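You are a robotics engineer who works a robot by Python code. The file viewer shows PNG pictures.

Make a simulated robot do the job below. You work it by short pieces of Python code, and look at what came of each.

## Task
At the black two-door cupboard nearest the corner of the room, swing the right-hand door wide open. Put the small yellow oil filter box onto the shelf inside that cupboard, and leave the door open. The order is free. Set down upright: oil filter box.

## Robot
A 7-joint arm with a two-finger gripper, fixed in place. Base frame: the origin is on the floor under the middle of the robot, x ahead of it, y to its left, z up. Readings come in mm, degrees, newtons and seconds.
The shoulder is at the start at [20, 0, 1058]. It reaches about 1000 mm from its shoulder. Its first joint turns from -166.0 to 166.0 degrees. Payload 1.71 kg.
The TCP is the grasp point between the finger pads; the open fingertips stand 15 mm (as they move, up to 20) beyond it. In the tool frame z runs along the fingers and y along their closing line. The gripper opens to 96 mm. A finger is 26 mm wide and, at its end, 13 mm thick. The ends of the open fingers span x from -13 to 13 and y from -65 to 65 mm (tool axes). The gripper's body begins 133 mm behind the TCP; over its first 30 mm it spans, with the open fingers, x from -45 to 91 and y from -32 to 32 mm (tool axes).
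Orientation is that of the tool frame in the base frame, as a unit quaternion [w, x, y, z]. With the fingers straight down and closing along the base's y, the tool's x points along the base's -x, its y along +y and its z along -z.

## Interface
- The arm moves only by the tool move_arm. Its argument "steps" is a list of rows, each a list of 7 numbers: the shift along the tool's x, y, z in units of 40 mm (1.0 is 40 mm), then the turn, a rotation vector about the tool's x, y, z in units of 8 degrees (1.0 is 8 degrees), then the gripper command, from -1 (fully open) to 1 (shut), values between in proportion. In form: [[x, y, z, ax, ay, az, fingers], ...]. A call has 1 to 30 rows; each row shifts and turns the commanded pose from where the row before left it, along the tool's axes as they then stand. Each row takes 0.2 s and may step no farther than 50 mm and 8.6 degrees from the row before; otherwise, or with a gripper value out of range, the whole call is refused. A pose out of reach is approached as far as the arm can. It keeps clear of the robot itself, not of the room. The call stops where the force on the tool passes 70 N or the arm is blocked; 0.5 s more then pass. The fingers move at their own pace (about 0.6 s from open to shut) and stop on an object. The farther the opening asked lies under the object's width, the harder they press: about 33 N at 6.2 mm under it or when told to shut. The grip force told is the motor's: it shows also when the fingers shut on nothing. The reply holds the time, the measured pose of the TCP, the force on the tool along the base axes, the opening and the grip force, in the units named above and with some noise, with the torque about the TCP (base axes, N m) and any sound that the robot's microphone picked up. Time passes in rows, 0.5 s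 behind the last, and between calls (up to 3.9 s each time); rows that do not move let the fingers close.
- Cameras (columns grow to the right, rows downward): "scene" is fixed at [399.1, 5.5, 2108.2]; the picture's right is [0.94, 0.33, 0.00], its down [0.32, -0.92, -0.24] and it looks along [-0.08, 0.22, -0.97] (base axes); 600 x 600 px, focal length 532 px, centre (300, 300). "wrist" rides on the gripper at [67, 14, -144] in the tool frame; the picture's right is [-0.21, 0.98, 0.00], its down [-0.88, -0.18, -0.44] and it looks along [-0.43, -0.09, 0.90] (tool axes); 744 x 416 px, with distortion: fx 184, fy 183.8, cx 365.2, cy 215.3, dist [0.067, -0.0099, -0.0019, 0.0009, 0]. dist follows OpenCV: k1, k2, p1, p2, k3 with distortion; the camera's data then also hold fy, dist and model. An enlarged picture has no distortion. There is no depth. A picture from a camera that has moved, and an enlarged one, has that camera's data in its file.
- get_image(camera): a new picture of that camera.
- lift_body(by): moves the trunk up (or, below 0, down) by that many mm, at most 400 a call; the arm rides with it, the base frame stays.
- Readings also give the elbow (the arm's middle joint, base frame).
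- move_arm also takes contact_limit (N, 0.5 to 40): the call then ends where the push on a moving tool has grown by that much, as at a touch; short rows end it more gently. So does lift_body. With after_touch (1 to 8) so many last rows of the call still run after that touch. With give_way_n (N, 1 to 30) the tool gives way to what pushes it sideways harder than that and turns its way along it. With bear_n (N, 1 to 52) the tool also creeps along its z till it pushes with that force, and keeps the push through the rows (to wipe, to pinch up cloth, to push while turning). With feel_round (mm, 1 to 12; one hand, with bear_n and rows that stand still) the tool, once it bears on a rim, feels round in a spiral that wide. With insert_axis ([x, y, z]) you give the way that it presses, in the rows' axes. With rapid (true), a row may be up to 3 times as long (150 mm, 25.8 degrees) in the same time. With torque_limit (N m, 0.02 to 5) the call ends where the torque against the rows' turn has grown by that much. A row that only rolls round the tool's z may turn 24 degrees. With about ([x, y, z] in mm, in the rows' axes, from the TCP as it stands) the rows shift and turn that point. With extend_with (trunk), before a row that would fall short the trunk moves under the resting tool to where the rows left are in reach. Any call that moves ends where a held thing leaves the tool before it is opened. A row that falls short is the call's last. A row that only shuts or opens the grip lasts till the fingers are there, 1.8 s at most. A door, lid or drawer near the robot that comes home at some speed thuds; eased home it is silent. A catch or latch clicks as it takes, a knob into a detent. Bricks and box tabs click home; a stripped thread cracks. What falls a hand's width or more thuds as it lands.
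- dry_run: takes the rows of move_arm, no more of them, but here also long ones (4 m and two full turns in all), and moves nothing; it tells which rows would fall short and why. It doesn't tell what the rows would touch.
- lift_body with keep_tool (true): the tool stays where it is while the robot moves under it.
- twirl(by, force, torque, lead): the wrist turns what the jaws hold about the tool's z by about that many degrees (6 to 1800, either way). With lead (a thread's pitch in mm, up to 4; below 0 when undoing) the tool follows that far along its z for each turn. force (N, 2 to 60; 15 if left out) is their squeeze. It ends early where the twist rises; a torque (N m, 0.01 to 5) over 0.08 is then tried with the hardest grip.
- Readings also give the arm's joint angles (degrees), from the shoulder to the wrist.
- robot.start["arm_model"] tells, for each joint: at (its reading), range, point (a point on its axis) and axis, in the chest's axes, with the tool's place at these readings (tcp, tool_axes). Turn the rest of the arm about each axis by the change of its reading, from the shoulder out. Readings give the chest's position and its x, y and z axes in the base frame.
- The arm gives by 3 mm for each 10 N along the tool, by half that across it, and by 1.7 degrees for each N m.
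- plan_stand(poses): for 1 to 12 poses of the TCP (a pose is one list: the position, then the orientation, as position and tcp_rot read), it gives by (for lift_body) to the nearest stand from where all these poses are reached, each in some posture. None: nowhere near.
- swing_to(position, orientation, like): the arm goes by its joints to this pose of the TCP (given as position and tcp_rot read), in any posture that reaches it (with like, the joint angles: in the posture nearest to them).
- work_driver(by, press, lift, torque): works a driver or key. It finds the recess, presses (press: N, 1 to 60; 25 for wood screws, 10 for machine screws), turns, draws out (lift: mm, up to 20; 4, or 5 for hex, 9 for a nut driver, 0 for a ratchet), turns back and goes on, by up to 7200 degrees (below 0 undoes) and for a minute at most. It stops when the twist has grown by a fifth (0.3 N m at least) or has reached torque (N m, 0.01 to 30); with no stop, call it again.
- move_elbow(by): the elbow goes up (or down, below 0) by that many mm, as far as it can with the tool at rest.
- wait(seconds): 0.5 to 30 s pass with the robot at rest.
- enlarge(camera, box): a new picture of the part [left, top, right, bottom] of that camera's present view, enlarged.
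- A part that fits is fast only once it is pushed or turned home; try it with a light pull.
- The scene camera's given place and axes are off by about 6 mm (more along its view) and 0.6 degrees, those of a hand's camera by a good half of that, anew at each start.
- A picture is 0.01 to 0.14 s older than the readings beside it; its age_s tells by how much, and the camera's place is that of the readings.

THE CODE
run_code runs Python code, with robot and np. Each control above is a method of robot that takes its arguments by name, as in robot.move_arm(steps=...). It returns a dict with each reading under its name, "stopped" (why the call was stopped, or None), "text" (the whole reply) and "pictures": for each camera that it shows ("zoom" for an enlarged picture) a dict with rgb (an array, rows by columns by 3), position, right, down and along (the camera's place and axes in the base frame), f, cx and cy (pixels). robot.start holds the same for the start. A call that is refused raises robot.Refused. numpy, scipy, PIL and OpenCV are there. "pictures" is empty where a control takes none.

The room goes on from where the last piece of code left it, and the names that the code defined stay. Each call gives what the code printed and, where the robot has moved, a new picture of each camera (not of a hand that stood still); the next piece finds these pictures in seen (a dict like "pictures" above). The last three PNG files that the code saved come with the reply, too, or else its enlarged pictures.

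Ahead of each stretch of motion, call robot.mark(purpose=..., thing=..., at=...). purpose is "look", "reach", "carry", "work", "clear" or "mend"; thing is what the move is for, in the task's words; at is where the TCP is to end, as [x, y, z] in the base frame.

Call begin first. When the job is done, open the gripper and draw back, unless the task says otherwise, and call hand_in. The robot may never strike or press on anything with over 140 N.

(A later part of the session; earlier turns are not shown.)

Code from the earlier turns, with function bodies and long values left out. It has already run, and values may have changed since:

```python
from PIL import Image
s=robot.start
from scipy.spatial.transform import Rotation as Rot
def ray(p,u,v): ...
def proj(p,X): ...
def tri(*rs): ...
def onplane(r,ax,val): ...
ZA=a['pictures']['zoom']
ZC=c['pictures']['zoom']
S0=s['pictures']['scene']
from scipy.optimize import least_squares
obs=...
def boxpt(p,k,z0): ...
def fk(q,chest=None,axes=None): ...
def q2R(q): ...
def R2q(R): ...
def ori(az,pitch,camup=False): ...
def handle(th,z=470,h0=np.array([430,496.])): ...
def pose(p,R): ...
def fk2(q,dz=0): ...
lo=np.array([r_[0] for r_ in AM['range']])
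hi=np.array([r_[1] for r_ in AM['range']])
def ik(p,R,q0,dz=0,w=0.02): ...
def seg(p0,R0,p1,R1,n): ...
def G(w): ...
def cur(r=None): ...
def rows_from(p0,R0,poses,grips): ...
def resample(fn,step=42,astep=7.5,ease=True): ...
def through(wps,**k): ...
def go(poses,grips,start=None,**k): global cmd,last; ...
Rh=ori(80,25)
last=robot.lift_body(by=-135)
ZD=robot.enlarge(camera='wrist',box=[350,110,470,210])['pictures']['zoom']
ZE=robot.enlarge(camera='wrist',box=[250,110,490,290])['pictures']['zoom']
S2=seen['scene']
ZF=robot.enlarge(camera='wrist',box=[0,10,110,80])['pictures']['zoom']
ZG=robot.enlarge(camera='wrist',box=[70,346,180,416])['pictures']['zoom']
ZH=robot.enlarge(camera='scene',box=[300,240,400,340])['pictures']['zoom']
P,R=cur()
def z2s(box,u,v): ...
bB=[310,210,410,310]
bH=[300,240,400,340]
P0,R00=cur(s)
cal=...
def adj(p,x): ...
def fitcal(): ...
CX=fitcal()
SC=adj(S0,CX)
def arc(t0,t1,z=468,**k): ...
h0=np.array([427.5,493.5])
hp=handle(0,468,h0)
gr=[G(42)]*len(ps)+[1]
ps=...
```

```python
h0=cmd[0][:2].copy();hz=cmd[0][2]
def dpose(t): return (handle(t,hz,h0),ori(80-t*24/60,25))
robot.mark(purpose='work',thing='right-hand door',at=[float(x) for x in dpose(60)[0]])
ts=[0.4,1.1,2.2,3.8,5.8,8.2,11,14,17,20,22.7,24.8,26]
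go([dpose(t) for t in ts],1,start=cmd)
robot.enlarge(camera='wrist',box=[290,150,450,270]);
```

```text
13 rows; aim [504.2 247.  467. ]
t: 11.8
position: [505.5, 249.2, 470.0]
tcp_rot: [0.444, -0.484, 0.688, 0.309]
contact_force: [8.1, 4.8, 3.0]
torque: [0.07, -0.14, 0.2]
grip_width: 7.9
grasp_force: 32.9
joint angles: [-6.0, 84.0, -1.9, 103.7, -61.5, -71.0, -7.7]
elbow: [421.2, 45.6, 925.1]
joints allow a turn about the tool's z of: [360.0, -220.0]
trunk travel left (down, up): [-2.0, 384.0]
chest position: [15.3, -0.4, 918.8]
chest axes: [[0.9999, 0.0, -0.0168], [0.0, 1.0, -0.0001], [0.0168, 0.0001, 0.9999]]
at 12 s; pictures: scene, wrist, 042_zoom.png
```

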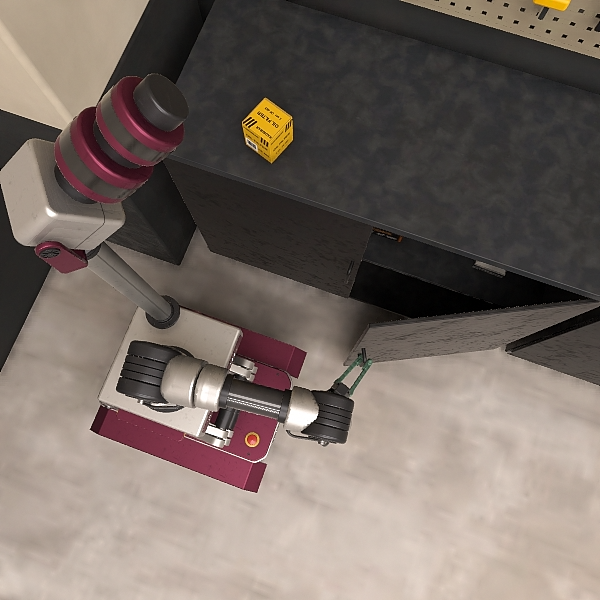

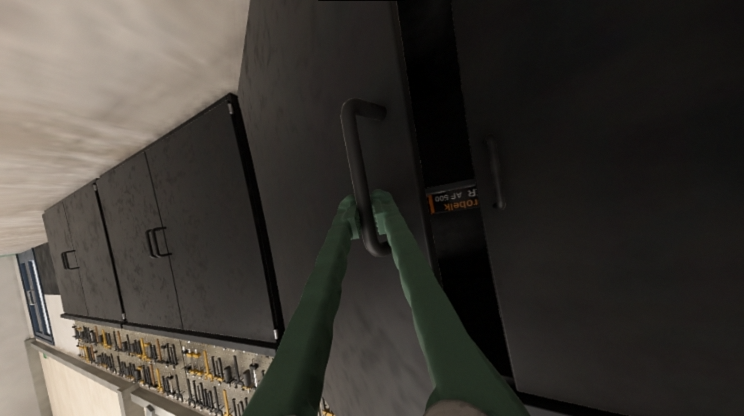

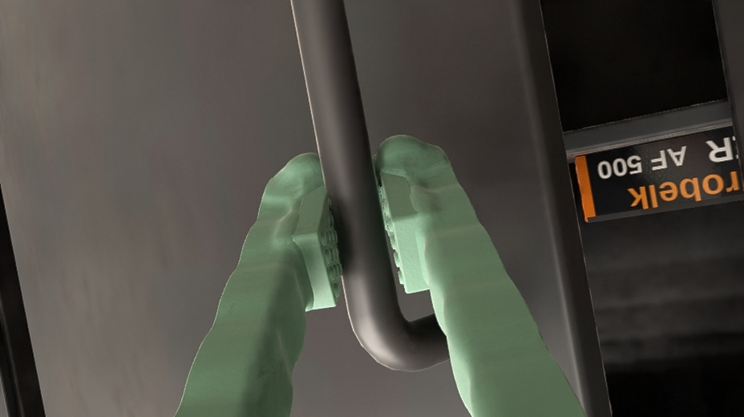

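```python
H=np.array([997,541.])
ts=[27,28.8,31.3,34.3,37.3,40.3,43.3,46.3,49.3,52.3,55,57.2,58.8,59.7,60]
go([dpose(t) for t in ts],1,start=cmd)
robot.enlarge(camera='wrist',box=[290,150,450,270]);
ZI=robot.enlarge(camera='scene',box=[360,210,540,390])['pictures']['zoom']
ZJ=robot.enlarge(camera='scene',box=[360,400,480,520])['pictures']['zoom']
```

```text
15 rows; aim [753.8  22.7 467. ]
t: 15.0
position: [754.7, 24.4, 468.1]
tcp_rot: [0.477, -0.4, 0.74, 0.255]
contact_force: [2.8, 4.2, 6.4]
torque: [0.0, -0.19, 0.16]
grip_width: 7.9
grasp_force: 33.2
joint angles: [10.4, 96.1, -12.8, 50.0, -77.6, -66.9, 38.1]
elbow: [409.3, -79.7, 836.4]
joints allow a turn about the tool's z of: [130.0, -220.0]
trunk travel left (down, up): [2.0, 388.0]
chest position: [15.0, -0.4, 918.8]
chest axes: [[0.9999, 0.0, -0.0163], [0.0, 1.0, -0.0001], [0.0163, 0.0001, 0.9999]]
at 15 s; pictures: scene, wrist, 045_zoom.png, 046_zoom.png, 047_zoom.png
```

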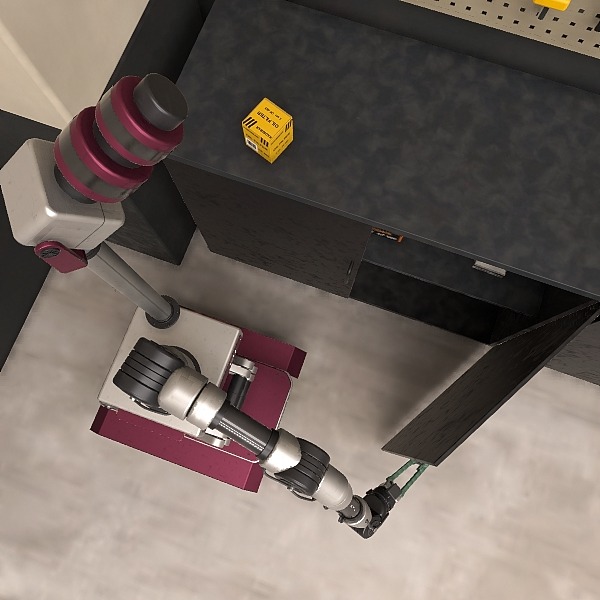

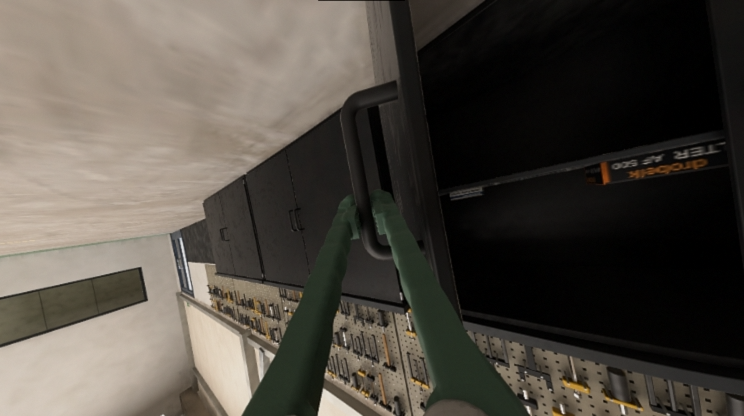

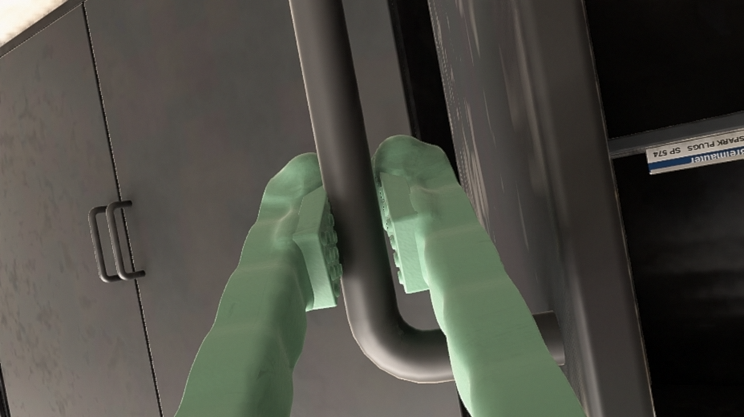

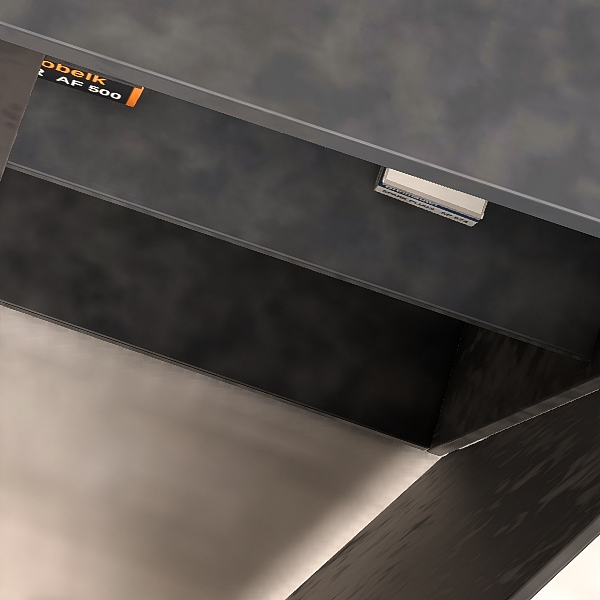

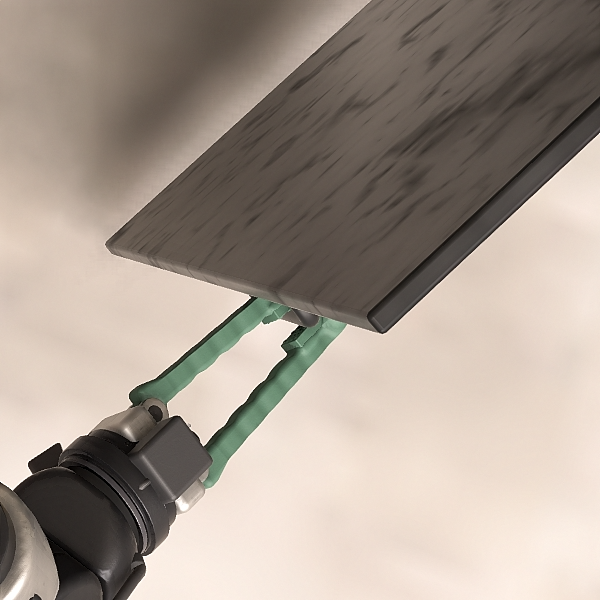

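```python
W3=seen['wrist']
ZK=robot.enlarge(camera='wrist',box=[560,120,720,210])['pictures']['zoom']
ZL=robot.enlarge(camera='wrist',box=[420,160,540,228])['pictures']['zoom']
def dc(t,r_,n_,z):
    c_,s_=np.cos(np.radians(t)),np.sin(np.radians(t))
    return np.array([H[0]-r_*c_+n_*s_,H[1]-r_*s_-n_*c_,z])
print(proj(adj(ZJ,CX),[dc(60,595,9,860),dc(60,595,-9,860),dc(60,595,9,20),dc(60,595,-9,20)]))
wps=[cmd,(dc(60,648,48,490),ori(54,25)),(dc(60,660,0,570),ori(35,22)),(dc(60,610,-65,690),ori(12,15)),(dc(60,540,-48,775),ori(0,10))]
psA=through(wps,step=40)
def ppose(t): return (dc(t,540,-29,775),ori(0,10))
print(len(psA))
print(robot.dry_run(steps=rows_from(*cmd,psA+[ppose(t) for t in (60,70,80,88,90,92,93,94)],1))['text'])
for p_,R_ in psA:
    tips=[p_+R_@np.array([0,y_,20]) for y_ in (-31,31)]
    print([(round(float((t_[:2]-H)@[-.5,-.866])),round(float((t_[:2]-H)@[.866,-.5]))) for t_ in tips],round(p_[2]))
```

```text
[[388.3 326.6]
 [360.6 294.9]
 [117.7 244.1]
 [101.7 225.4]]
14
every row is in reach
[(568, 83), (563, 21)] 468
[(594, 87), (589, 25)] 472
[(628, 85), (622, 23)] 485
[(642, 69), (630, 8)] 507
[(651, 52), (632, -7)] 538
[(656, 36), (630, -20)] 569
[(654, 20), (622, -34)] 601
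[(645, 1), (608, -49)] 631
[(633, -16), (592, -62)] 660
[(620, -30), (574, -71)] 690
[(602, -34), (553, -72)] 721
[(581, -27), (530, -62)] 748
[(565, -20), (512, -52)] 766
[(557, -15), (503, -46)] 775
at 15 s; pictures: scene, wrist, 049_zoom.png, 050_zoom.png
```

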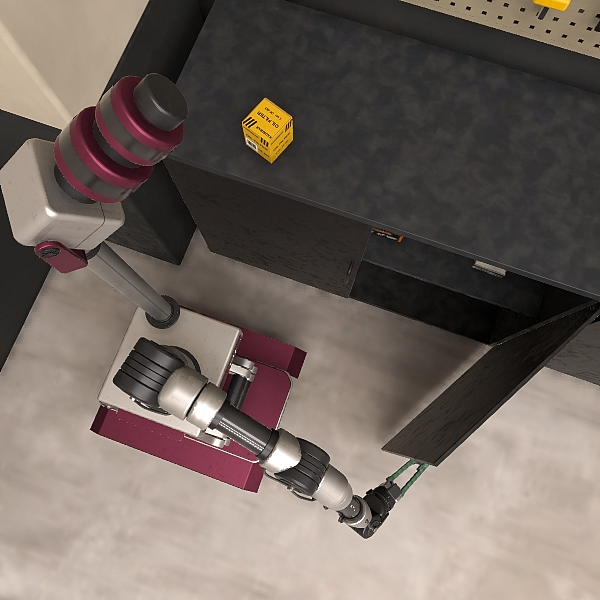

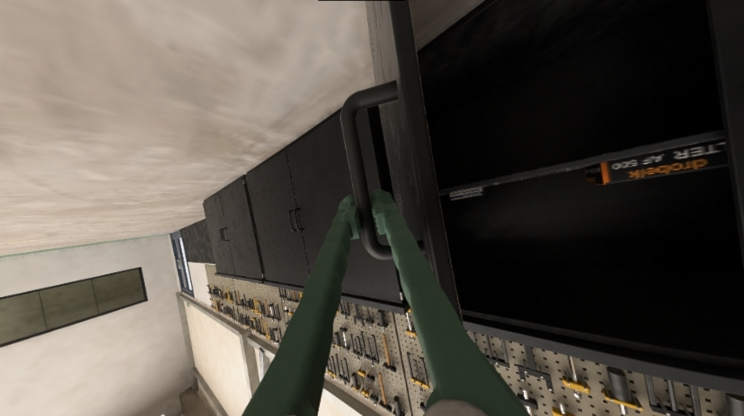

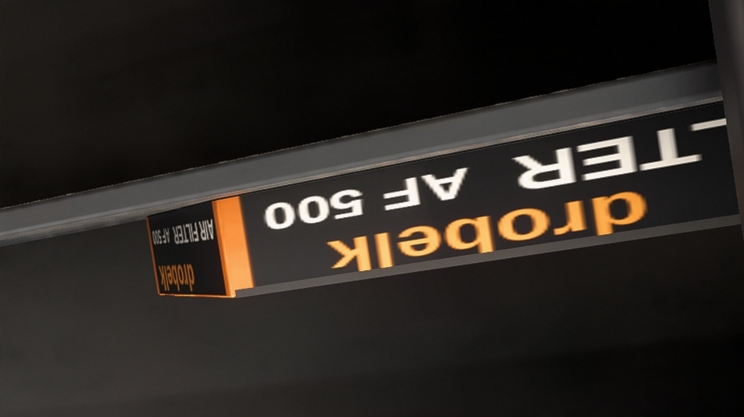

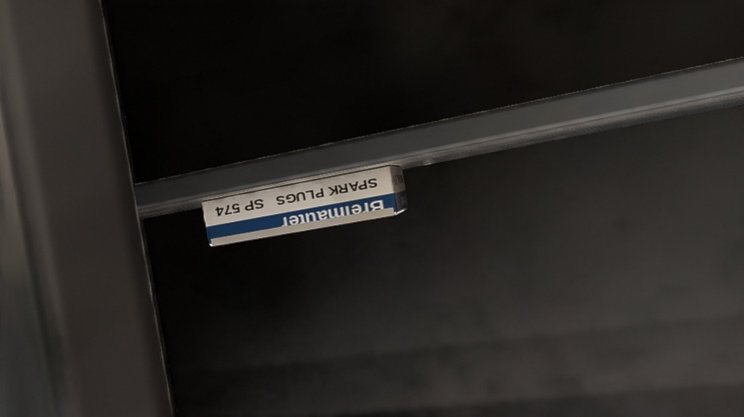

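```python
ZIc=adj(ZI,CX)
print('air filter corner',tri(ray(ZIc,135,107),ray(ZK,214,198)))
print('plugs L',tri(ray(ZIc,375,190),ray(ZL,390,166)),'R',tri(ray(ZIc,474,226),ray(ZL,202,203)))
robot.mark(purpose='reach',thing='right-hand door (inner face)',at=[float(x) for x in psA[-1][0]])
go([cmd]+psA,G(28),start=cmd)
ZM=robot.enlarge(camera='scene',box=[360,400,480,520])['pictures']['zoom']
```

```text
air filter corner (array([496.5, 658.7, 459.4]), [1.7, 1.7])
plugs L (array([739.8, 654.6, 460.3]), [2.5, 2.5]) R (array([839.4, 651.4, 460.6]), [2.2, 2.2])
15 rows; aim [685.4  97.3 775. ]
t: 20.3
position: [683.8, 97.8, 775.9]
tcp_rot: [0.643, -0.001, 0.766, 0.002]
contact_force: [1.2, 0.9, 0.8]
torque: [-0.01, 0.01, 0.0]
grip_width: 27.8
grasp_force: 0.0
joint angles: [-3.6, 49.4, 12.3, 124.0, 13.2, -75.8, -10.8]
elbow: [345.3, 29.1, 1153.7]
joints allow a turn about the tool's z of: [280.0, -290.0]
trunk travel left (down, up): [3.0, 388.0]
chest position: [15.0, 0.3, 919.3]
chest axes: [[0.9999, 0.0, -0.0168], [0.0, 1.0, -0.0001], [0.0168, 0.0001, 0.9999]]
at 20 s; pictures: scene, wrist, 054_zoom.png
```

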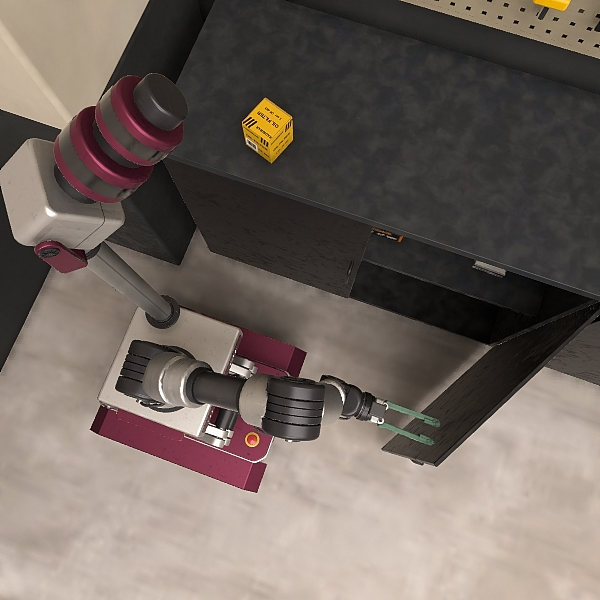

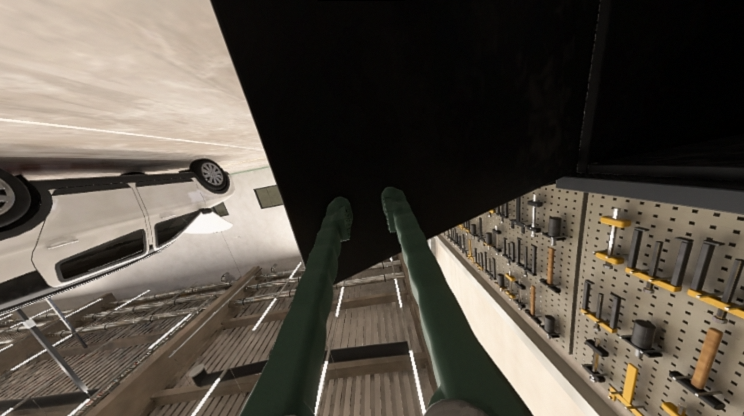

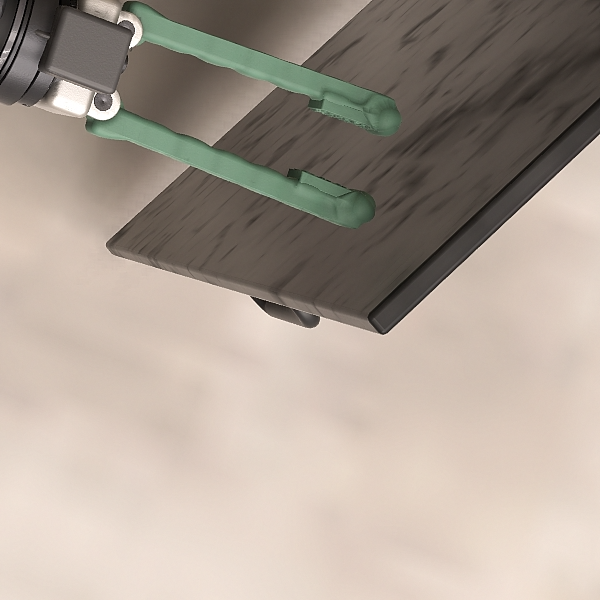

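```python
def ppose(t): return (dc(t,540,np.interp(t,[60,62,90],[-48,-40,-28]),775),ori(0,10))
robot.mark(purpose='work',thing='right-hand door',at=[float(x) for x in ppose(93)[0]])
ts=[60.4,61,62,63.8,66,68.5,71,73.5,76,78.4,80.6,82.5,84,85.1,85.8]
go([ppose(t) for t in ts],G(28),start=cmd)
if last['stopped'] is None and np.linalg.norm(last['contact_force'])<10:
    go([ppose(t) for t in (87,88.5,90,91.5,93)],G(28),start=cmd,contact_limit=8)
```

```text
15 rows; aim [927.7   4.6 775. ]
t: 23.9
position: [928.2, 4.9, 777.4]
tcp_rot: [0.643, 0.0, 0.766, 0.002]
contact_force: [0.0, 0.9, 0.1]
torque: [0.02, -0.02, 0.01]
grip_width: 27.8
grasp_force: 0.1
joint angles: [3.8, 65.6, 7.9, 71.6, 0.9, -37.9, -7.8]
elbow: [403.5, -20.2, 1053.4]
joints allow a turn about the tool's z of: [300.0, -300.0]
trunk travel left (down, up): [3.0, 388.0]
chest position: [15.0, 0.3, 919.3]
chest axes: [[0.9999, 0.0, -0.0167], [0.0, 1.0, 0.0], [0.0167, 0.0, 0.9999]]
5 rows; aim [997.3   0.3 775. ]
t: 27.7
position: [996.8, -1.4, 778.9]
tcp_rot: [0.643, 0.0, 0.766, 0.002]
contact_force: [1.6, 0.4, 0.4]
torque: [0.01, 0.0, -0.01]
grip_width: 27.8
grasp_force: 0.1
joint angles: [2.6, 76.7, 7.5, 44.3, 0.6, -21.8, -7.8]
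elbow: [419.9, -12.8, 975.6]
joints allow a turn about the tool's z of: [320.0, -320.0]
trunk travel left (down, up): [3.0, 388.0]
chest position: [15.0, 0.3, 919.3]
chest axes: [[0.9999, 0.0, -0.0167], [0.0, 1.0, 0.0], [0.0167, 0.0, 0.9999]]
at 28 s; pictures: scene, wrist
```

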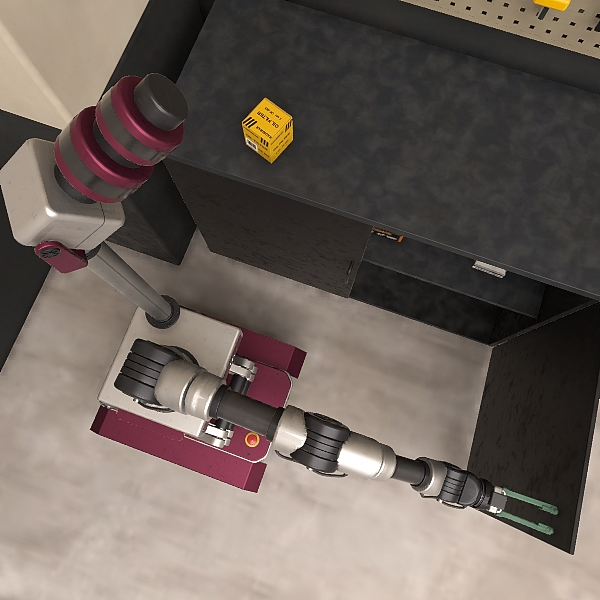

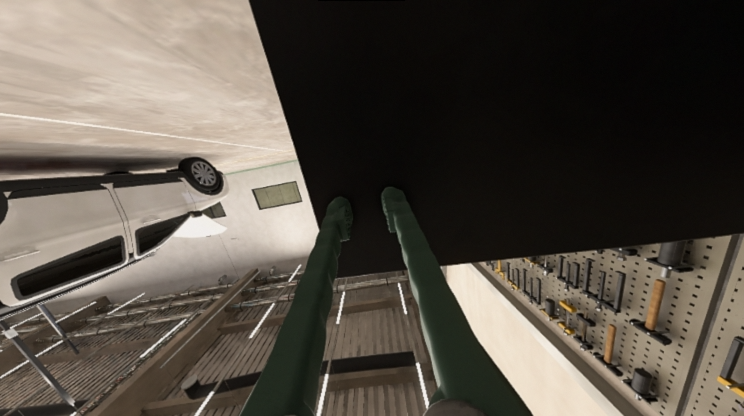

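```python
pt=onplane(ray(SC,573,554),2,860);print('door corner',pt,np.degrees(np.arctan2(H[1]-pt[1],H[0]-pt[0])))
for z in (880,890,900,910,920):
    print(z,'scene',onplane(ray(SC,130+83/5,120+132/5),2,z),onplane(ray(SC,410,210+140/6),2,z),onplane(ray(SC,600,280+84/5),2,z),'wrist',onplane(ray(ZD,522,60),2,z),onplane(ray(ZD,526,280),2,z),onplane(ray(ZC,452,80),2,z))
ZAc=adj(ZA,CX)
for z0 in (890,900,910):
    r=least_squares(lambda p:np.concatenate([proj(ZAc,boxpt(p,k,z0))[0]-v for k,v in obs.items()]),[35,650,-17,80,80,100])
    print(z0,r.x,np.abs(r.fun).max())
print('mast base',onplane(ray(SC,161,311),2,750))
for z in (1100,1200,1300):print('mast top',onplane(ray(SC,88,247),2,z))
o1,d1=ray(SC,118,12);o2,d2=ray(SC,163,97)
print('cap',tri((o1-[2,0,138],d1),(o2,d2)))
o1,d1=ray(SC,86,175);o2,d2=ray(SC,123,222)
print('head corner',tri((o1-[2,0,138],d1),(o2,d2)))
bx=np.array([80,638,955.])
for pit in (30,35,45):
    Rb=ori(70.7,pit)
    wps=[cmd,(np.array([600,200,930.]),ori(25,22)),(np.array([250,470,1050.]),ori(58,pit)),(bx-115*Rb[:,2],Rb)]
    ps=through(wps,step=48)
    print(pit,len(ps),robot.dry_run(steps=rows_from(*cmd,ps+[(bx,Rb)],-1))['text'])
q=np.array(last['joint angles'])
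Rb=ori(70.7,35)
for p_,R_ in through([cmd,(np.array([600,200,930.]),ori(25,22)),(np.array([250,470,1050.]),ori(58,35)),(bx-115*Rb[:,2],Rb)],step=48)[::2]+[(bx,Rb)]:
    q,e_=ik(p_,R_,q,-137); pts=fk2(q,-137)[2]
    print(p_,q,round(e_,1),'elb',pts[3],'wr',pts[5])
```

```text
door corner [1034.7  -58.   860. ] 93.59936950092855
880 scene [-216.8  525.2  880. ] [487.1 522.2 880. ] [958.4 518.5 880. ] wrist [284.1 526.  880. ] [361.5 526.  880. ] [293.7 523.1 880. ]
890 scene [-211.8  521.   890. ] [486.4 518.1 890. ] [953.9 514.3 890. ] wrist [283.2 522.2 890. ] [358.  522.2 890. ] [292.9 520.6 890. ]
900 scene [-206.9  516.7  900. ] [485.6 513.9 900. ] [949.3 510.1 900. ] wrist [282.3 518.5 900. ] [354.4 518.5 900. ] [292.  518.1 900. ]
910 scene [-201.9  512.5  910. ] [484.9 509.7 910. ] [944.7 506.  910. ] wrist [281.4 514.7 910. ] [350.9 514.7 910. ] [291.2 515.6 910. ]
920 scene [-197.   508.3  920. ] [484.1 505.5 920. ] [940.2 501.8 920. ] wrist [280.5 510.9 920. ] [347.4 510.9 920. ] [290.3 513.1 920. ]
890 [ 79.5 636.4 -19.5  83.3  85.3 100.4] 1.9864088458207902
900 [ 82.1 631.3 -19.5  82.7  84.6  99.6] 1.9864088687143635
910 [ 84.7 626.1 -19.5  82.   83.9  98.7] 1.986408965619944
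mast base [-56.8 153.8 750. ]
mast top [-131.1  188.2 1100. ]
mast top [ -79.3  170.2 1200. ]
mast top [ -27.4  152.1 1300. ]
cap (array([ 110.5,  300.4, 1560.6]), [4.3, 4.3])
head corner (array([  71.9,  178.4, 1431.7]), [1.6, 1.6])
30 26 every row is in reach
35 26 every row is in reach
45 26 every row is in reach
[982.4   6.1 781.1] [  3.1  73.6   8.1  51.2  -0.8 -25.   -7.3] 0.0 elb [432.4 -15.4 990.9] wr [729.7   2.3 827.6]
[911.5  35.6 809.9] [  4.8  59.9  10.5  76.7  -4.7 -34.1  -6.5] 0.0 elb [ 403.8  -23.3 1083.5] wr [661.6  13.3 865.4]
[830.1  73.1 842.4] [  5.7  47.8  12.8  96.6  -7.1 -38.9  -6.1] 0.0 elb [ 361.1  -22.9 1157.8] wr [585.6  29.8 908.5]
[749.9 113.9 873.8] [  5.6  37.   15.1 111.7  -8.3 -40.4  -5.6] 0.0 elb [ 310.9  -15.7 1215.2] wr [513.   50.1 950.3]
[670.8 157.8 903.9] [  4.5  26.5  18.  123.5  -8.4 -39.3  -4.5] 0.0 elb [ 253.1   -4.1 1260.7] wr [443.9  74.3 990.8]
[592.8 204.5 932.7] [  2.4  16.1  21.5 132.3  -7.7 -35.4  -2.3] 0.0 elb [ 187.2    8.7 1294.8] wr [ 378.3  101.7 1029.9]
[520.2 257.7 963.6] [ -0.5   5.9  25.9 136.4  -8.8 -27.6   1.9] 0.0 elb [ 117.    18.1 1316. ] wr [ 322.7  133.9 1071.8]
[452.1 316.4 995.6] [ -5.8  -2.5  29.7 136.  -10.4 -17.3   8.1] 0.0 elb [  54.8   21.1 1323.8] wr [ 274.   174.3 1114.3]
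[ 383.8  376.3 1024.3] [-14.2  -7.7  31.8 132.6 -10.4  -6.7  12.5] 0.0 elb [  15.8   15.  1324.1] wr [ 227.4  218.6 1153.5]
[ 310.3  433.4 1044.6] [-17.3  -9.9  39.4 127.9  -8.6   2.5  14.8] 0.0 elb [  -4.    12.  1322.8] wr [ 178.6  262.7 1184.2]
[ 228.1  480.9 1049.6] [-14.2 -11.2  52.9 124.6  -8.8   7.6  19.4] 0.0 elb [ -20.2   16.7 1320.8] wr [ 121.2  299.6 1196.9]
[ 140.9  518.2 1040.7] [ -4.4 -14.9  71.9 123.4  -7.    7.5  23.9] 0.0 elb [ -53.6   30.1 1314. ] wr [  52.2  327.3 1188.1]
[  64.8  544.3 1025.1] [  2.  -18.9  85.7 121.9  -4.2   6.7  26.6] 0.0 elb [ -85.5   43.5 1304.2] wr [  -8.1  346.8 1172.4]
[ 80. 638. 955.] [ 44.8 -25.7 126.6 113.   -5.4  -1.8  29.2] 0.0 elb [ -76.3  160.1 1275.2] wr [  10.4  439.3 1102.3]
at 28 s; pictures: scene, wrist
```

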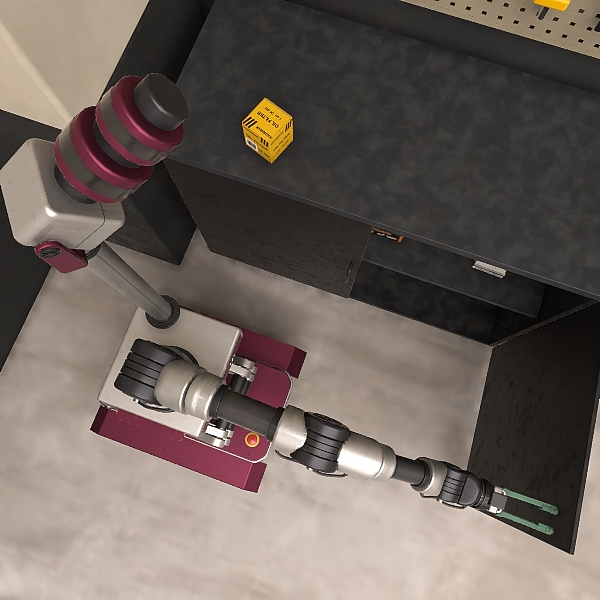

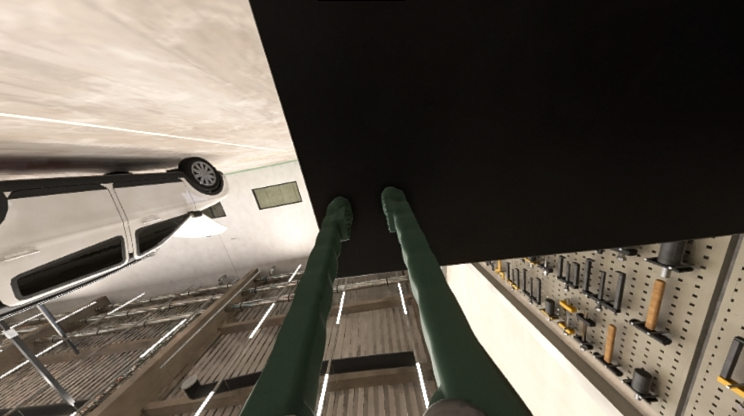

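```python
A_=Image.fromarray(S0['rgb']).crop((0,0,220,340)).resize((660,1020),Image.LANCZOS)
B_=Image.fromarray(S2['rgb']).crop((0,0,220,340)).resize((660,1020),Image.LANCZOS)
im=Image.new('RGB',(1320,1020));im.paste(A_,(0,0));im.paste(B_,(660,0));im.save('head.png')
Rb=ori(70.5,38)
bx=np.array([82,631,955.])
for nm,wps in dict(front=[cmd,(np.array([600,230,930.]),ori(25,22)),(np.array([250,490,1030.]),ori(58,38)),(bx-105*Rb[:,2],Rb),(bx,Rb)],
   into_mast=[cmd,(np.array([400,350,1000.]),ori(60,60)),(np.array([-57,160,1000.]),ori(160,40))],
   far_left=[cmd,(np.array([400,400,1000.]),ori(50,38)),(np.array([-250,620,1000.]),ori(110,38))]).items():
    ps=through(wps,step=55,astep=9)
    print(nm,len(ps),robot.dry_run(steps=rows_from(*cmd,ps,-1))['text'])
```

```text
front 25 would fall short: row 19, 21, 22, 23, 24, 25 (row 19: the arm would meet the robot's body; short by 16.0 mm and 1.0 degrees; another posture of the arm reaches the last pose; with extend_with the robot looks for a place from which the rows are in reach)
into_mast 27 would fall short: row 25, 26, 27 (row 25: the arm would meet the robot's body; short by 13.0 mm and 2.0 degrees; no clear posture reaches the last pose from here; with extend_with the robot looks for a place from which the rows are in reach)
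far_left 29 would fall short: row 21 (row 21: the arm would meet the robot's body; short by 5.0 mm and 0.0 degrees; another posture of the arm reaches the last pose; with extend_with the robot looks for a place from which the rows are in reach)
at 28 s; pictures: scene, wrist, head.png
```

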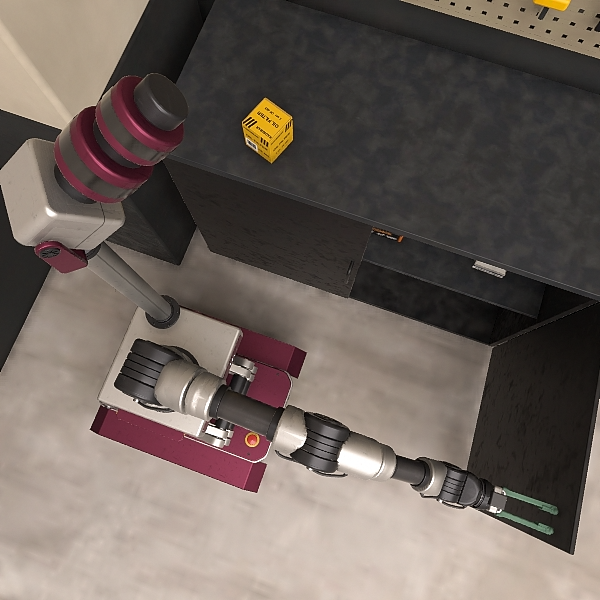

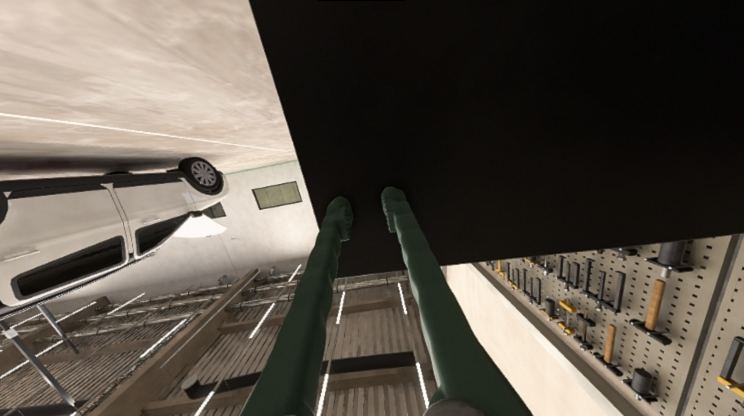

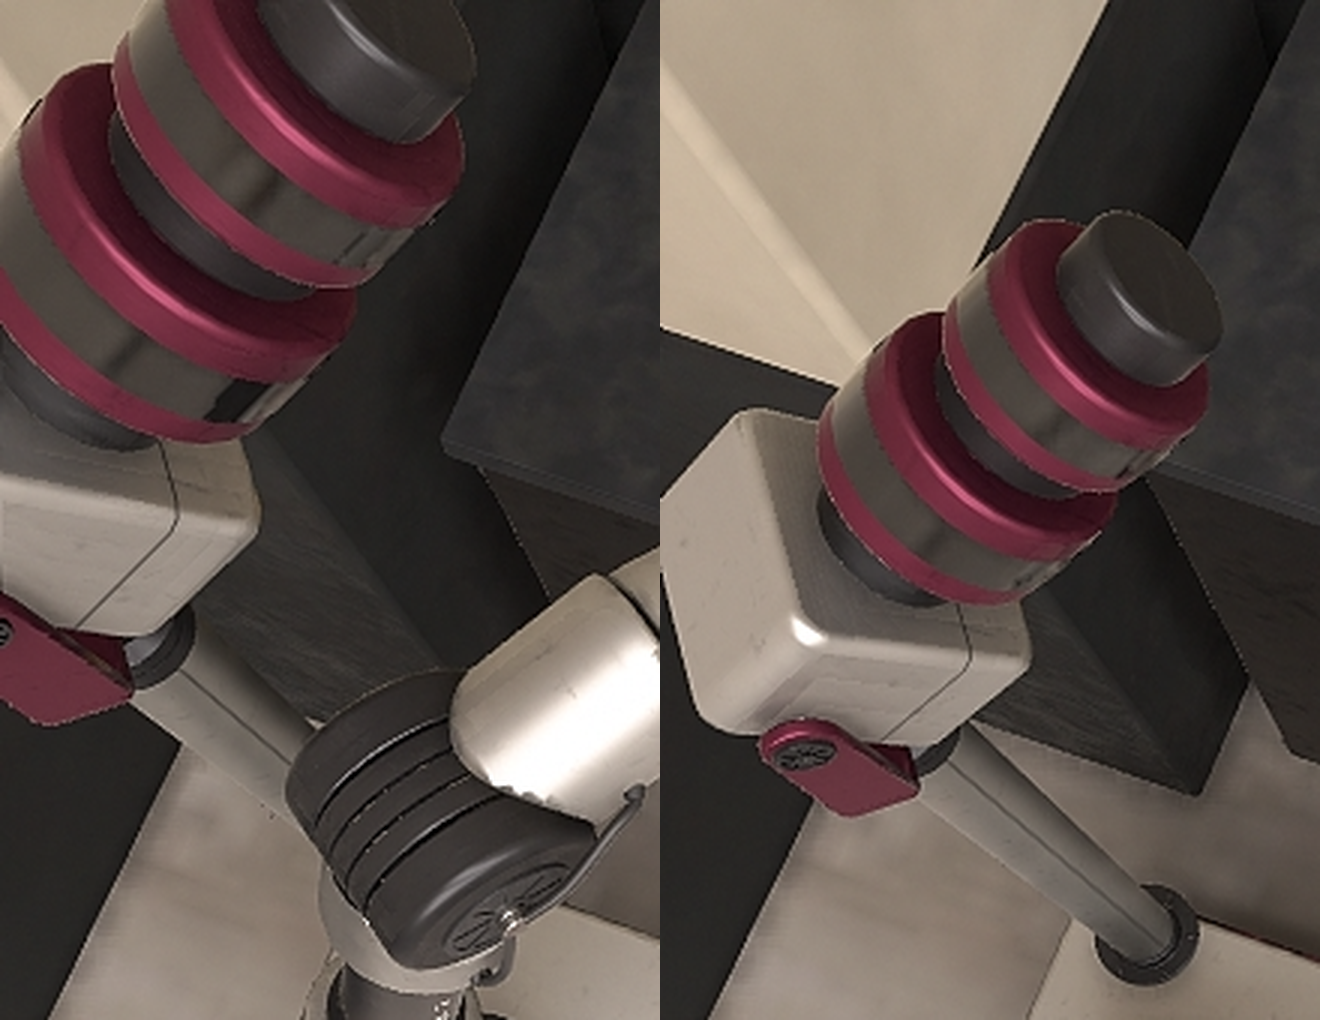

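```python
def ike(p,R,q0,elb,dz=-137):
    def f(q):
        pp,RR,pts=fk2(q,dz)
        return np.concatenate([pp-p,np.degrees(Rot.from_matrix(RR@R.T).as_rotvec())*4,0.01*(pts[3]-elb)])
    r=least_squares(f,np.clip(q0,lo+.01,hi-.01),bounds=(lo,hi));return r.x,np.linalg.norm(r.fun[:6])
Rb=ori(70.5,38);preb=bx-110*Rb[:,2]
for elb in ([250,100,1240],[300,100,1200],[350,120,1130]):
    for p_ in (preb,bx):
        q,e_=ike(p_,Rb,np.array([-20,45,-60,115,30,20,0.]),np.array(elb));pts=fk2(q,-137)[2]
        print(q,round(e_,1),pts[3],pts[5])
Rs=ori(160.5,40)
ps=through([cmd,(np.array([600,350,980.]),ori(70,30)),(bx-110*Rs[:,2],Rs),(bx,Rs)],step=55,astep=9)
print('side',len(ps),robot.dry_run(steps=rows_from(*cmd,ps,-1))['text'])
qb,_=ike(preb,Rb,np.array([-20,45,-60,115,30,20,0.]),np.array([320,110,1170]))
qa=np.array(last['joint angles'])
print(qa,qb)
for t in np.linspace(0,1,11):
    p_,R_,pts=fk2(qa+(qb-qa)*t,-137);print(round(t,1),p_,R_[:,2],pts[3],pts[5])
```

```text
[ 49.5  -2.4 147.  119.  -64.5  23.1  80.3] 0.0 [  25.2   51.8 1321.5] [ -14.5  358.4 1180.9]
[-39.6  37.1  75.2 112.1  78.3 -53.  -84.4] 0.0 [ 209.1  188.9 1232.8] [  14.4  440.2 1113.2]
[ 49.5  -2.4 147.  119.  -64.5  23.1  80.3] 0.0 [  25.2   51.8 1321.5] [ -14.5  358.4 1180.9]
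[-37.4  44.6  83.4 112.1  75.  -61.8 -86.8] 0.0 [ 243.1  204.7 1200.4] [  14.4  440.2 1113.2]
[ 49.5  -2.4 147.  119.  -64.5  23.1  80.3] 0.0 [  25.2   51.8 1321.5] [ -14.5  358.4 1180.9]
[-37.   55.5  93.  112.1  69.9 -73.8 -90.9] 0.0 [ 279.3  230.2 1146.2] [  14.4  440.1 1113.2]
side 25 every row is in reach
[  2.6  76.7   7.5  44.3   0.6 -21.8  -7.8] [ 49.5  -2.4 147.  119.  -64.5  23.1  80.3]
0.0 [996.1   1.  780.6] [ 1.   0.  -0.2] [435.8 -12.5 969.2] [743.    0.7 825.1]
0.1 [984.2  43.3 847. ] [ 1.   0.1 -0.2] [ 423.2  -34.6 1026.2] [734.   14.4 898.3]
0.2 [955.8 109.1 940.2] [ 0.9  0.3 -0.2] [ 400.9  -53.7 1082.9] [712.4  40.1 985.4]
0.3 [ 900.4  188.2 1050.1] [ 0.9  0.4 -0.1] [ 368.9  -67.9 1137.3] [ 671.9   74.7 1080.7]
0.4 [ 811.3  273.  1158.5] [ 0.8  0.6 -0.1] [ 328.3  -75.5 1187.7] [ 608.2  116.5 1174.3]
0.5 [ 689.7  357.4 1243.9] [ 0.7  0.8 -0. ] [ 280.7  -75.3 1232.1] [ 520.7  164.1 1253.8]
0.6 [ 545.6  435.4 1288.4] [ 0.5  0.9 -0.1] [ 228.4  -66.3 1268.9] [ 414.   215.5 1307.3]
0.7 [ 395.   500.2 1282.4] [ 0.4  0.9 -0.2] [ 174.   -48.4 1296.8] [ 296.8  266.8 1326.5]
0.8 [ 255.   544.4 1227.5] [ 0.3  0.9 -0.3] [ 120.3  -22.  1315. ] [ 179.8  312.3 1308.3]
0.9 [ 138.8  561.7 1135. ] [ 0.3  0.8 -0.5] [  69.9   11.9 1323.1] [  73.4  345.  1256.6]
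1.0 [  53.1  549.3 1022.7] [ 0.3  0.7 -0.6] [  25.2   51.8 1321.5] [ -14.5  358.4 1180.9]
at 28 s; pictures: scene, wrist
```

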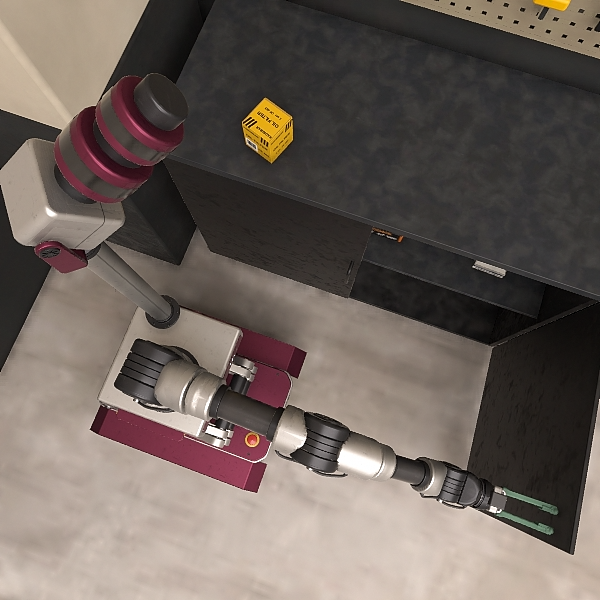

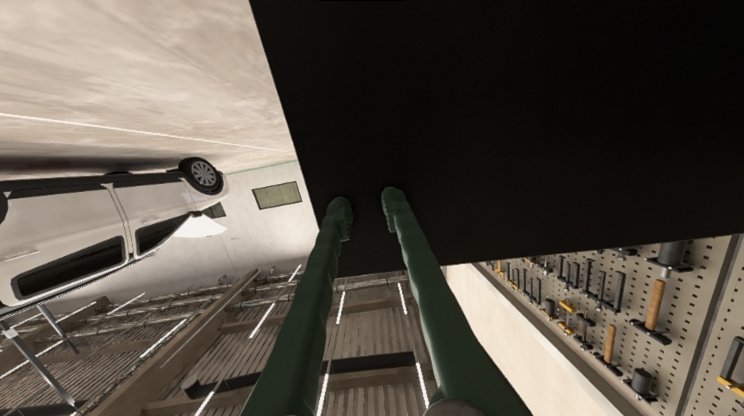

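```python
Rs=ori(160.5,42)
bx=np.array([81,633,957.]);pres=bx-125*Rs[:,2]
wA=[cmd,(np.array([850,90,850.]),ori(22,20)),(np.array([520,400,1020.]),ori(90,38)),(pres,Rs)]
Rp=ori(65,42);pl=np.array([610,660,460+60.])
wB=[(bx,Rs),(bx+[15,-12,60],Rs),(np.array([290,440,1000.]),ori(110,42)),(np.array([480,370,800.]),ori(70,42)),(np.array([540,450,600.]),Rp),(pl+[0,0,30],Rp)]
q=np.array(last['joint angles'])
full=through(wA,step=120,astep=20,ease=False)+[(bx,Rs)]+through(wB,step=100,astep=20,ease=False)+[(pl,Rp)]
for p_,R_ in full:
    q,e_=ik(p_,R_,q,-137); pts=fk2(q,-137)[2]
    print(p_,q,round(e_,1),'elb',pts[3],'wr',pts[5])
print(len(full),robot.dry_run(steps=rows_from(*cmd,full,-1))['text'])
psA=through(wA,step=49,astep=8.4);print(len(psA))
print(robot.dry_run(steps=rows_from(*cmd,psA+[(bx,Rs)],-1))['text'])
```

```text
[910.   49.9 819.4] [ 11.5  59.6  20.2  75.1 -18.8 -25.9  -4. ] 0.0 elb [ 398.1  -59.5 1087. ] wr [668.7  -4.1 889.3]
[827.  107.6 862.4] [ 21.8  50.3  35.   90.3 -34.9 -19.1  -1. ] 0.0 elb [ 352.6 -101.5 1148.3] wr [611.8   1.9 954.7]
[753.2 174.5 908.5] [ 34.7  50.7  59.5  96.9 -45.4  -3.5  -6.6] 0.0 elb [ 323.4 -156.4 1155.7] wr [ 576.2   23.2 1017. ]
[684.1 246.5 954.2] [ 38.4  54.7  78.4  97.5 -43.4  15.2 -17.3] 0.0 elb [ 322.6 -176.7 1142. ] wr [ 555.4   62.5 1079.3]
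[612.8 320.1 993.5] [ 33.9  56.5  88.7  94.2 -38.7  31.4 -25.1] 0.0 elb [ 338.6 -155.  1136.9] wr [ 540.8  117.9 1134.8]
[ 532.6  390.6 1018.3] [ 25.2  57.2  93.9  89.5 -34.4  45.  -30.7] 0.0 elb [ 359.4 -108.1 1135.3] wr [ 523.3  186.8 1174.5]
[ 448.7  449.2 1027.3] [ 15.4  59.7  97.4  85.9 -31.8  55.  -38.7] 0.0 elb [ 380.9  -54.3 1121.8] wr [ 501.5  256.1 1188.5]
[ 360.1  503.6 1034.3] [  3.   61.6  98.9  80.2 -29.9  64.6 -46.1] 0.0 elb [ 390.7   20.5 1110.9] wr [ 468.6  339.1 1199.2]
[ 266.5  554.6 1039. ] [-12.4  63.1  98.7  71.4 -28.8  74.9 -53.3] 0.0 elb [ 377.6  114.5 1101.8] wr [ 418.9  434.7 1207.5]
[ 168.6  602.  1040.6] [-31.3  64.7  97.   57.  -29.   87.2 -61.2] 0.0 elb [ 326.8  221.5 1091.8] wr [ 348.5  538.2 1212.6]
[ 81. 633. 957.] [-34.1  69.1  93.1  71.5 -32.9  70.7 -56.4] 0.0 elb [ 326.3  242.9 1061. ] wr [ 261.   569.2 1128.9]
[ 107.9  610.  1016.8] [-28.7  63.7  96.2  73.  -30.4  71.4 -51.3] 0.0 elb [ 334.2  206.5 1097.5] wr [ 280.9  529.3 1188.7]
[ 168.1  546.7 1013.3] [ -8.6  58.7  98.9  93.1 -30.6  56.5 -39.5] 0.0 elb [ 369.6   89.5 1128.7] wr [ 310.3  419.1 1185.2]
[ 233.3  482.5 1007.5] [  9.1  55.4 102.  105.1 -31.1  48.1 -32.4] 0.0 elb [ 367.1  -13.8 1150. ] wr [ 338.9  323.4 1179.4]
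[306.  431.9 995.6] [ 23.8  51.3 101.9 112.3 -32.4  39.6 -25.3] 0.0 elb [ 337.2  -89.6 1173. ] wr [ 361.3  249.1 1167.5]
[375.6 400.3 946.1] [ 29.9  49.2  93.8 116.9 -36.1  28.8 -21.3] 0.0 elb [ 320.9 -117.1 1180.5] wr [ 388.6  209.8 1118. ]
[433.  379.4 878. ] [ 28.1  45.4  78.3 120.3 -39.4  13.6 -16.9] 0.0 elb [ 314.8 -103.6 1192.7] wr [ 408.3  190.1 1049.9]
[480.  370.  800.1] [ 13.   40.   51.7 122.4 -30.9  -6.9 -17.5] 0.0 elb [ 316.2  -32.1 1208.8] wr [414.6 190.6 972. ]
[506.5 386.3 714.3] [  1.8  49.2  38.4 117.6 -27.6 -15.8 -22.8] 0.0 elb [ 363.5   14.5 1155.2] wr [435.  209.2 886.2]
[526.  422.3 632.5] [ -7.5  59.9  30.9 108.8 -23.9 -21.1 -25.7] 0.0 elb [ 396.5   67.9 1087.9] wr [448.9 247.5 804.4]
[557.3 488.1 580.2] [-15.8  69.4  28.7  92.9 -21.3 -17.4 -25.3] 0.0 elb [ 405.3  124.5 1024.1] wr [476.5 315.  752.1]
[585.2 572.1 557.2] [-24.2  78.   29.3  72.  -20.1  -7.4 -24. ] 0.0 elb [393.3 181.8 965.3] wr [504.4 399.1 729.1]
[610. 660. 550.] [-33.8  90.1  34.1  40.4 -19.5   9.9 -26.3] 0.0 elb [356.6 242.2 882.1] wr [529.2 486.9 721.9]
[610. 660. 520.] [-34.5  95.3  37.2  34.1 -20.1  11.4 -29.7] 0.0 elb [348.2 245.3 847.4] wr [529.2 487.  691.9]
24 every row is in reach
25
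every row is in reach
at 28 s; pictures: scene, wrist
```

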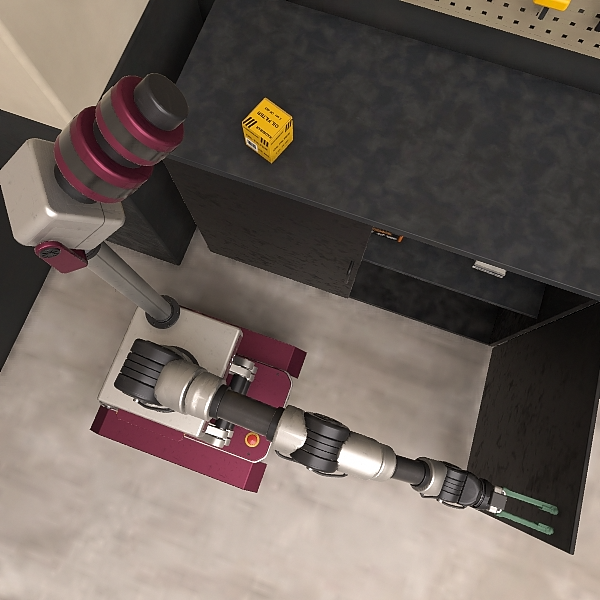

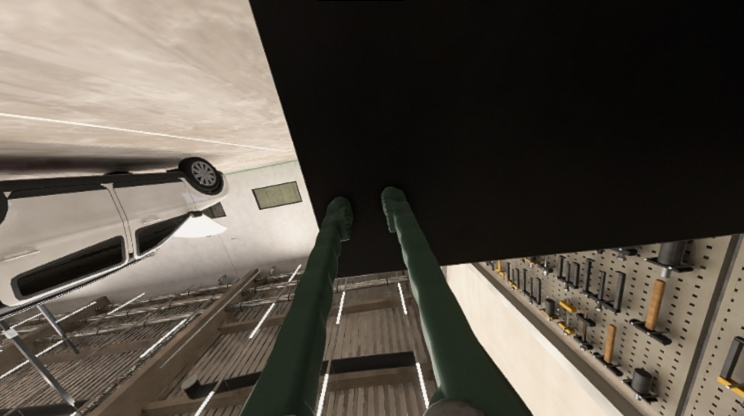

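```python
Rs=ori(160.5,38);pres=bx-125*Rs[:,2]
wA=[cmd,(np.array([850,90,850.]),ori(22,20)),(np.array([520,400,1015.]),ori(90,35)),(pres,Rs)]
psA=through(wA,step=48,astep=8.2)
gr=[G(w) for w in np.interp(np.arange(len(psA)),[2,9],[28,96])]
t_=robot.dry_run(steps=rows_from(*cmd,psA,gr))['text'];print(t_)
if t_.startswith('every'):
    robot.mark(purpose='reach',thing='oil filter box',at=[float(x) for x in pres])
    go(psA,gr,start=cmd)
    ZN=robot.enlarge(camera='wrist',box=[260,105,460,245])['pictures']['zoom']
    ZO=robot.enlarge(camera='scene',box=[225,80,345,200])['pictures']['zoom']
```

```text
every row is in reach
25 rows; aim [ 173.9  600.1 1034. ]
t: 33.6
position: [174.8, 600.4, 1034.7]
tcp_rot: [-0.075, 0.885, -0.154, -0.432]
contact_force: [-0.1, -0.2, 0.5]
torque: [0.01, -0.02, 0.01]
grip_width: 95.9
grasp_force: 0.2
joint angles: [-30.0, 70.5, 105.2, 59.2, -34.4, 87.1, -58.2]
elbow: [327.7, 220.7, 1064.6]
joints allow a turn about the tool's z of: [260.0, -120.0]
trunk travel left (down, up): [3.0, 388.0]
chest position: [14.7, 1.2, 919.6]
chest axes: [[0.9999, 0.0, -0.0166], [0.0, 1.0, -0.0001], [0.0166, 0.0001, 0.9999]]
at 34 s; pictures: scene, wrist, 074_zoom.png, 075_zoom.png
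```

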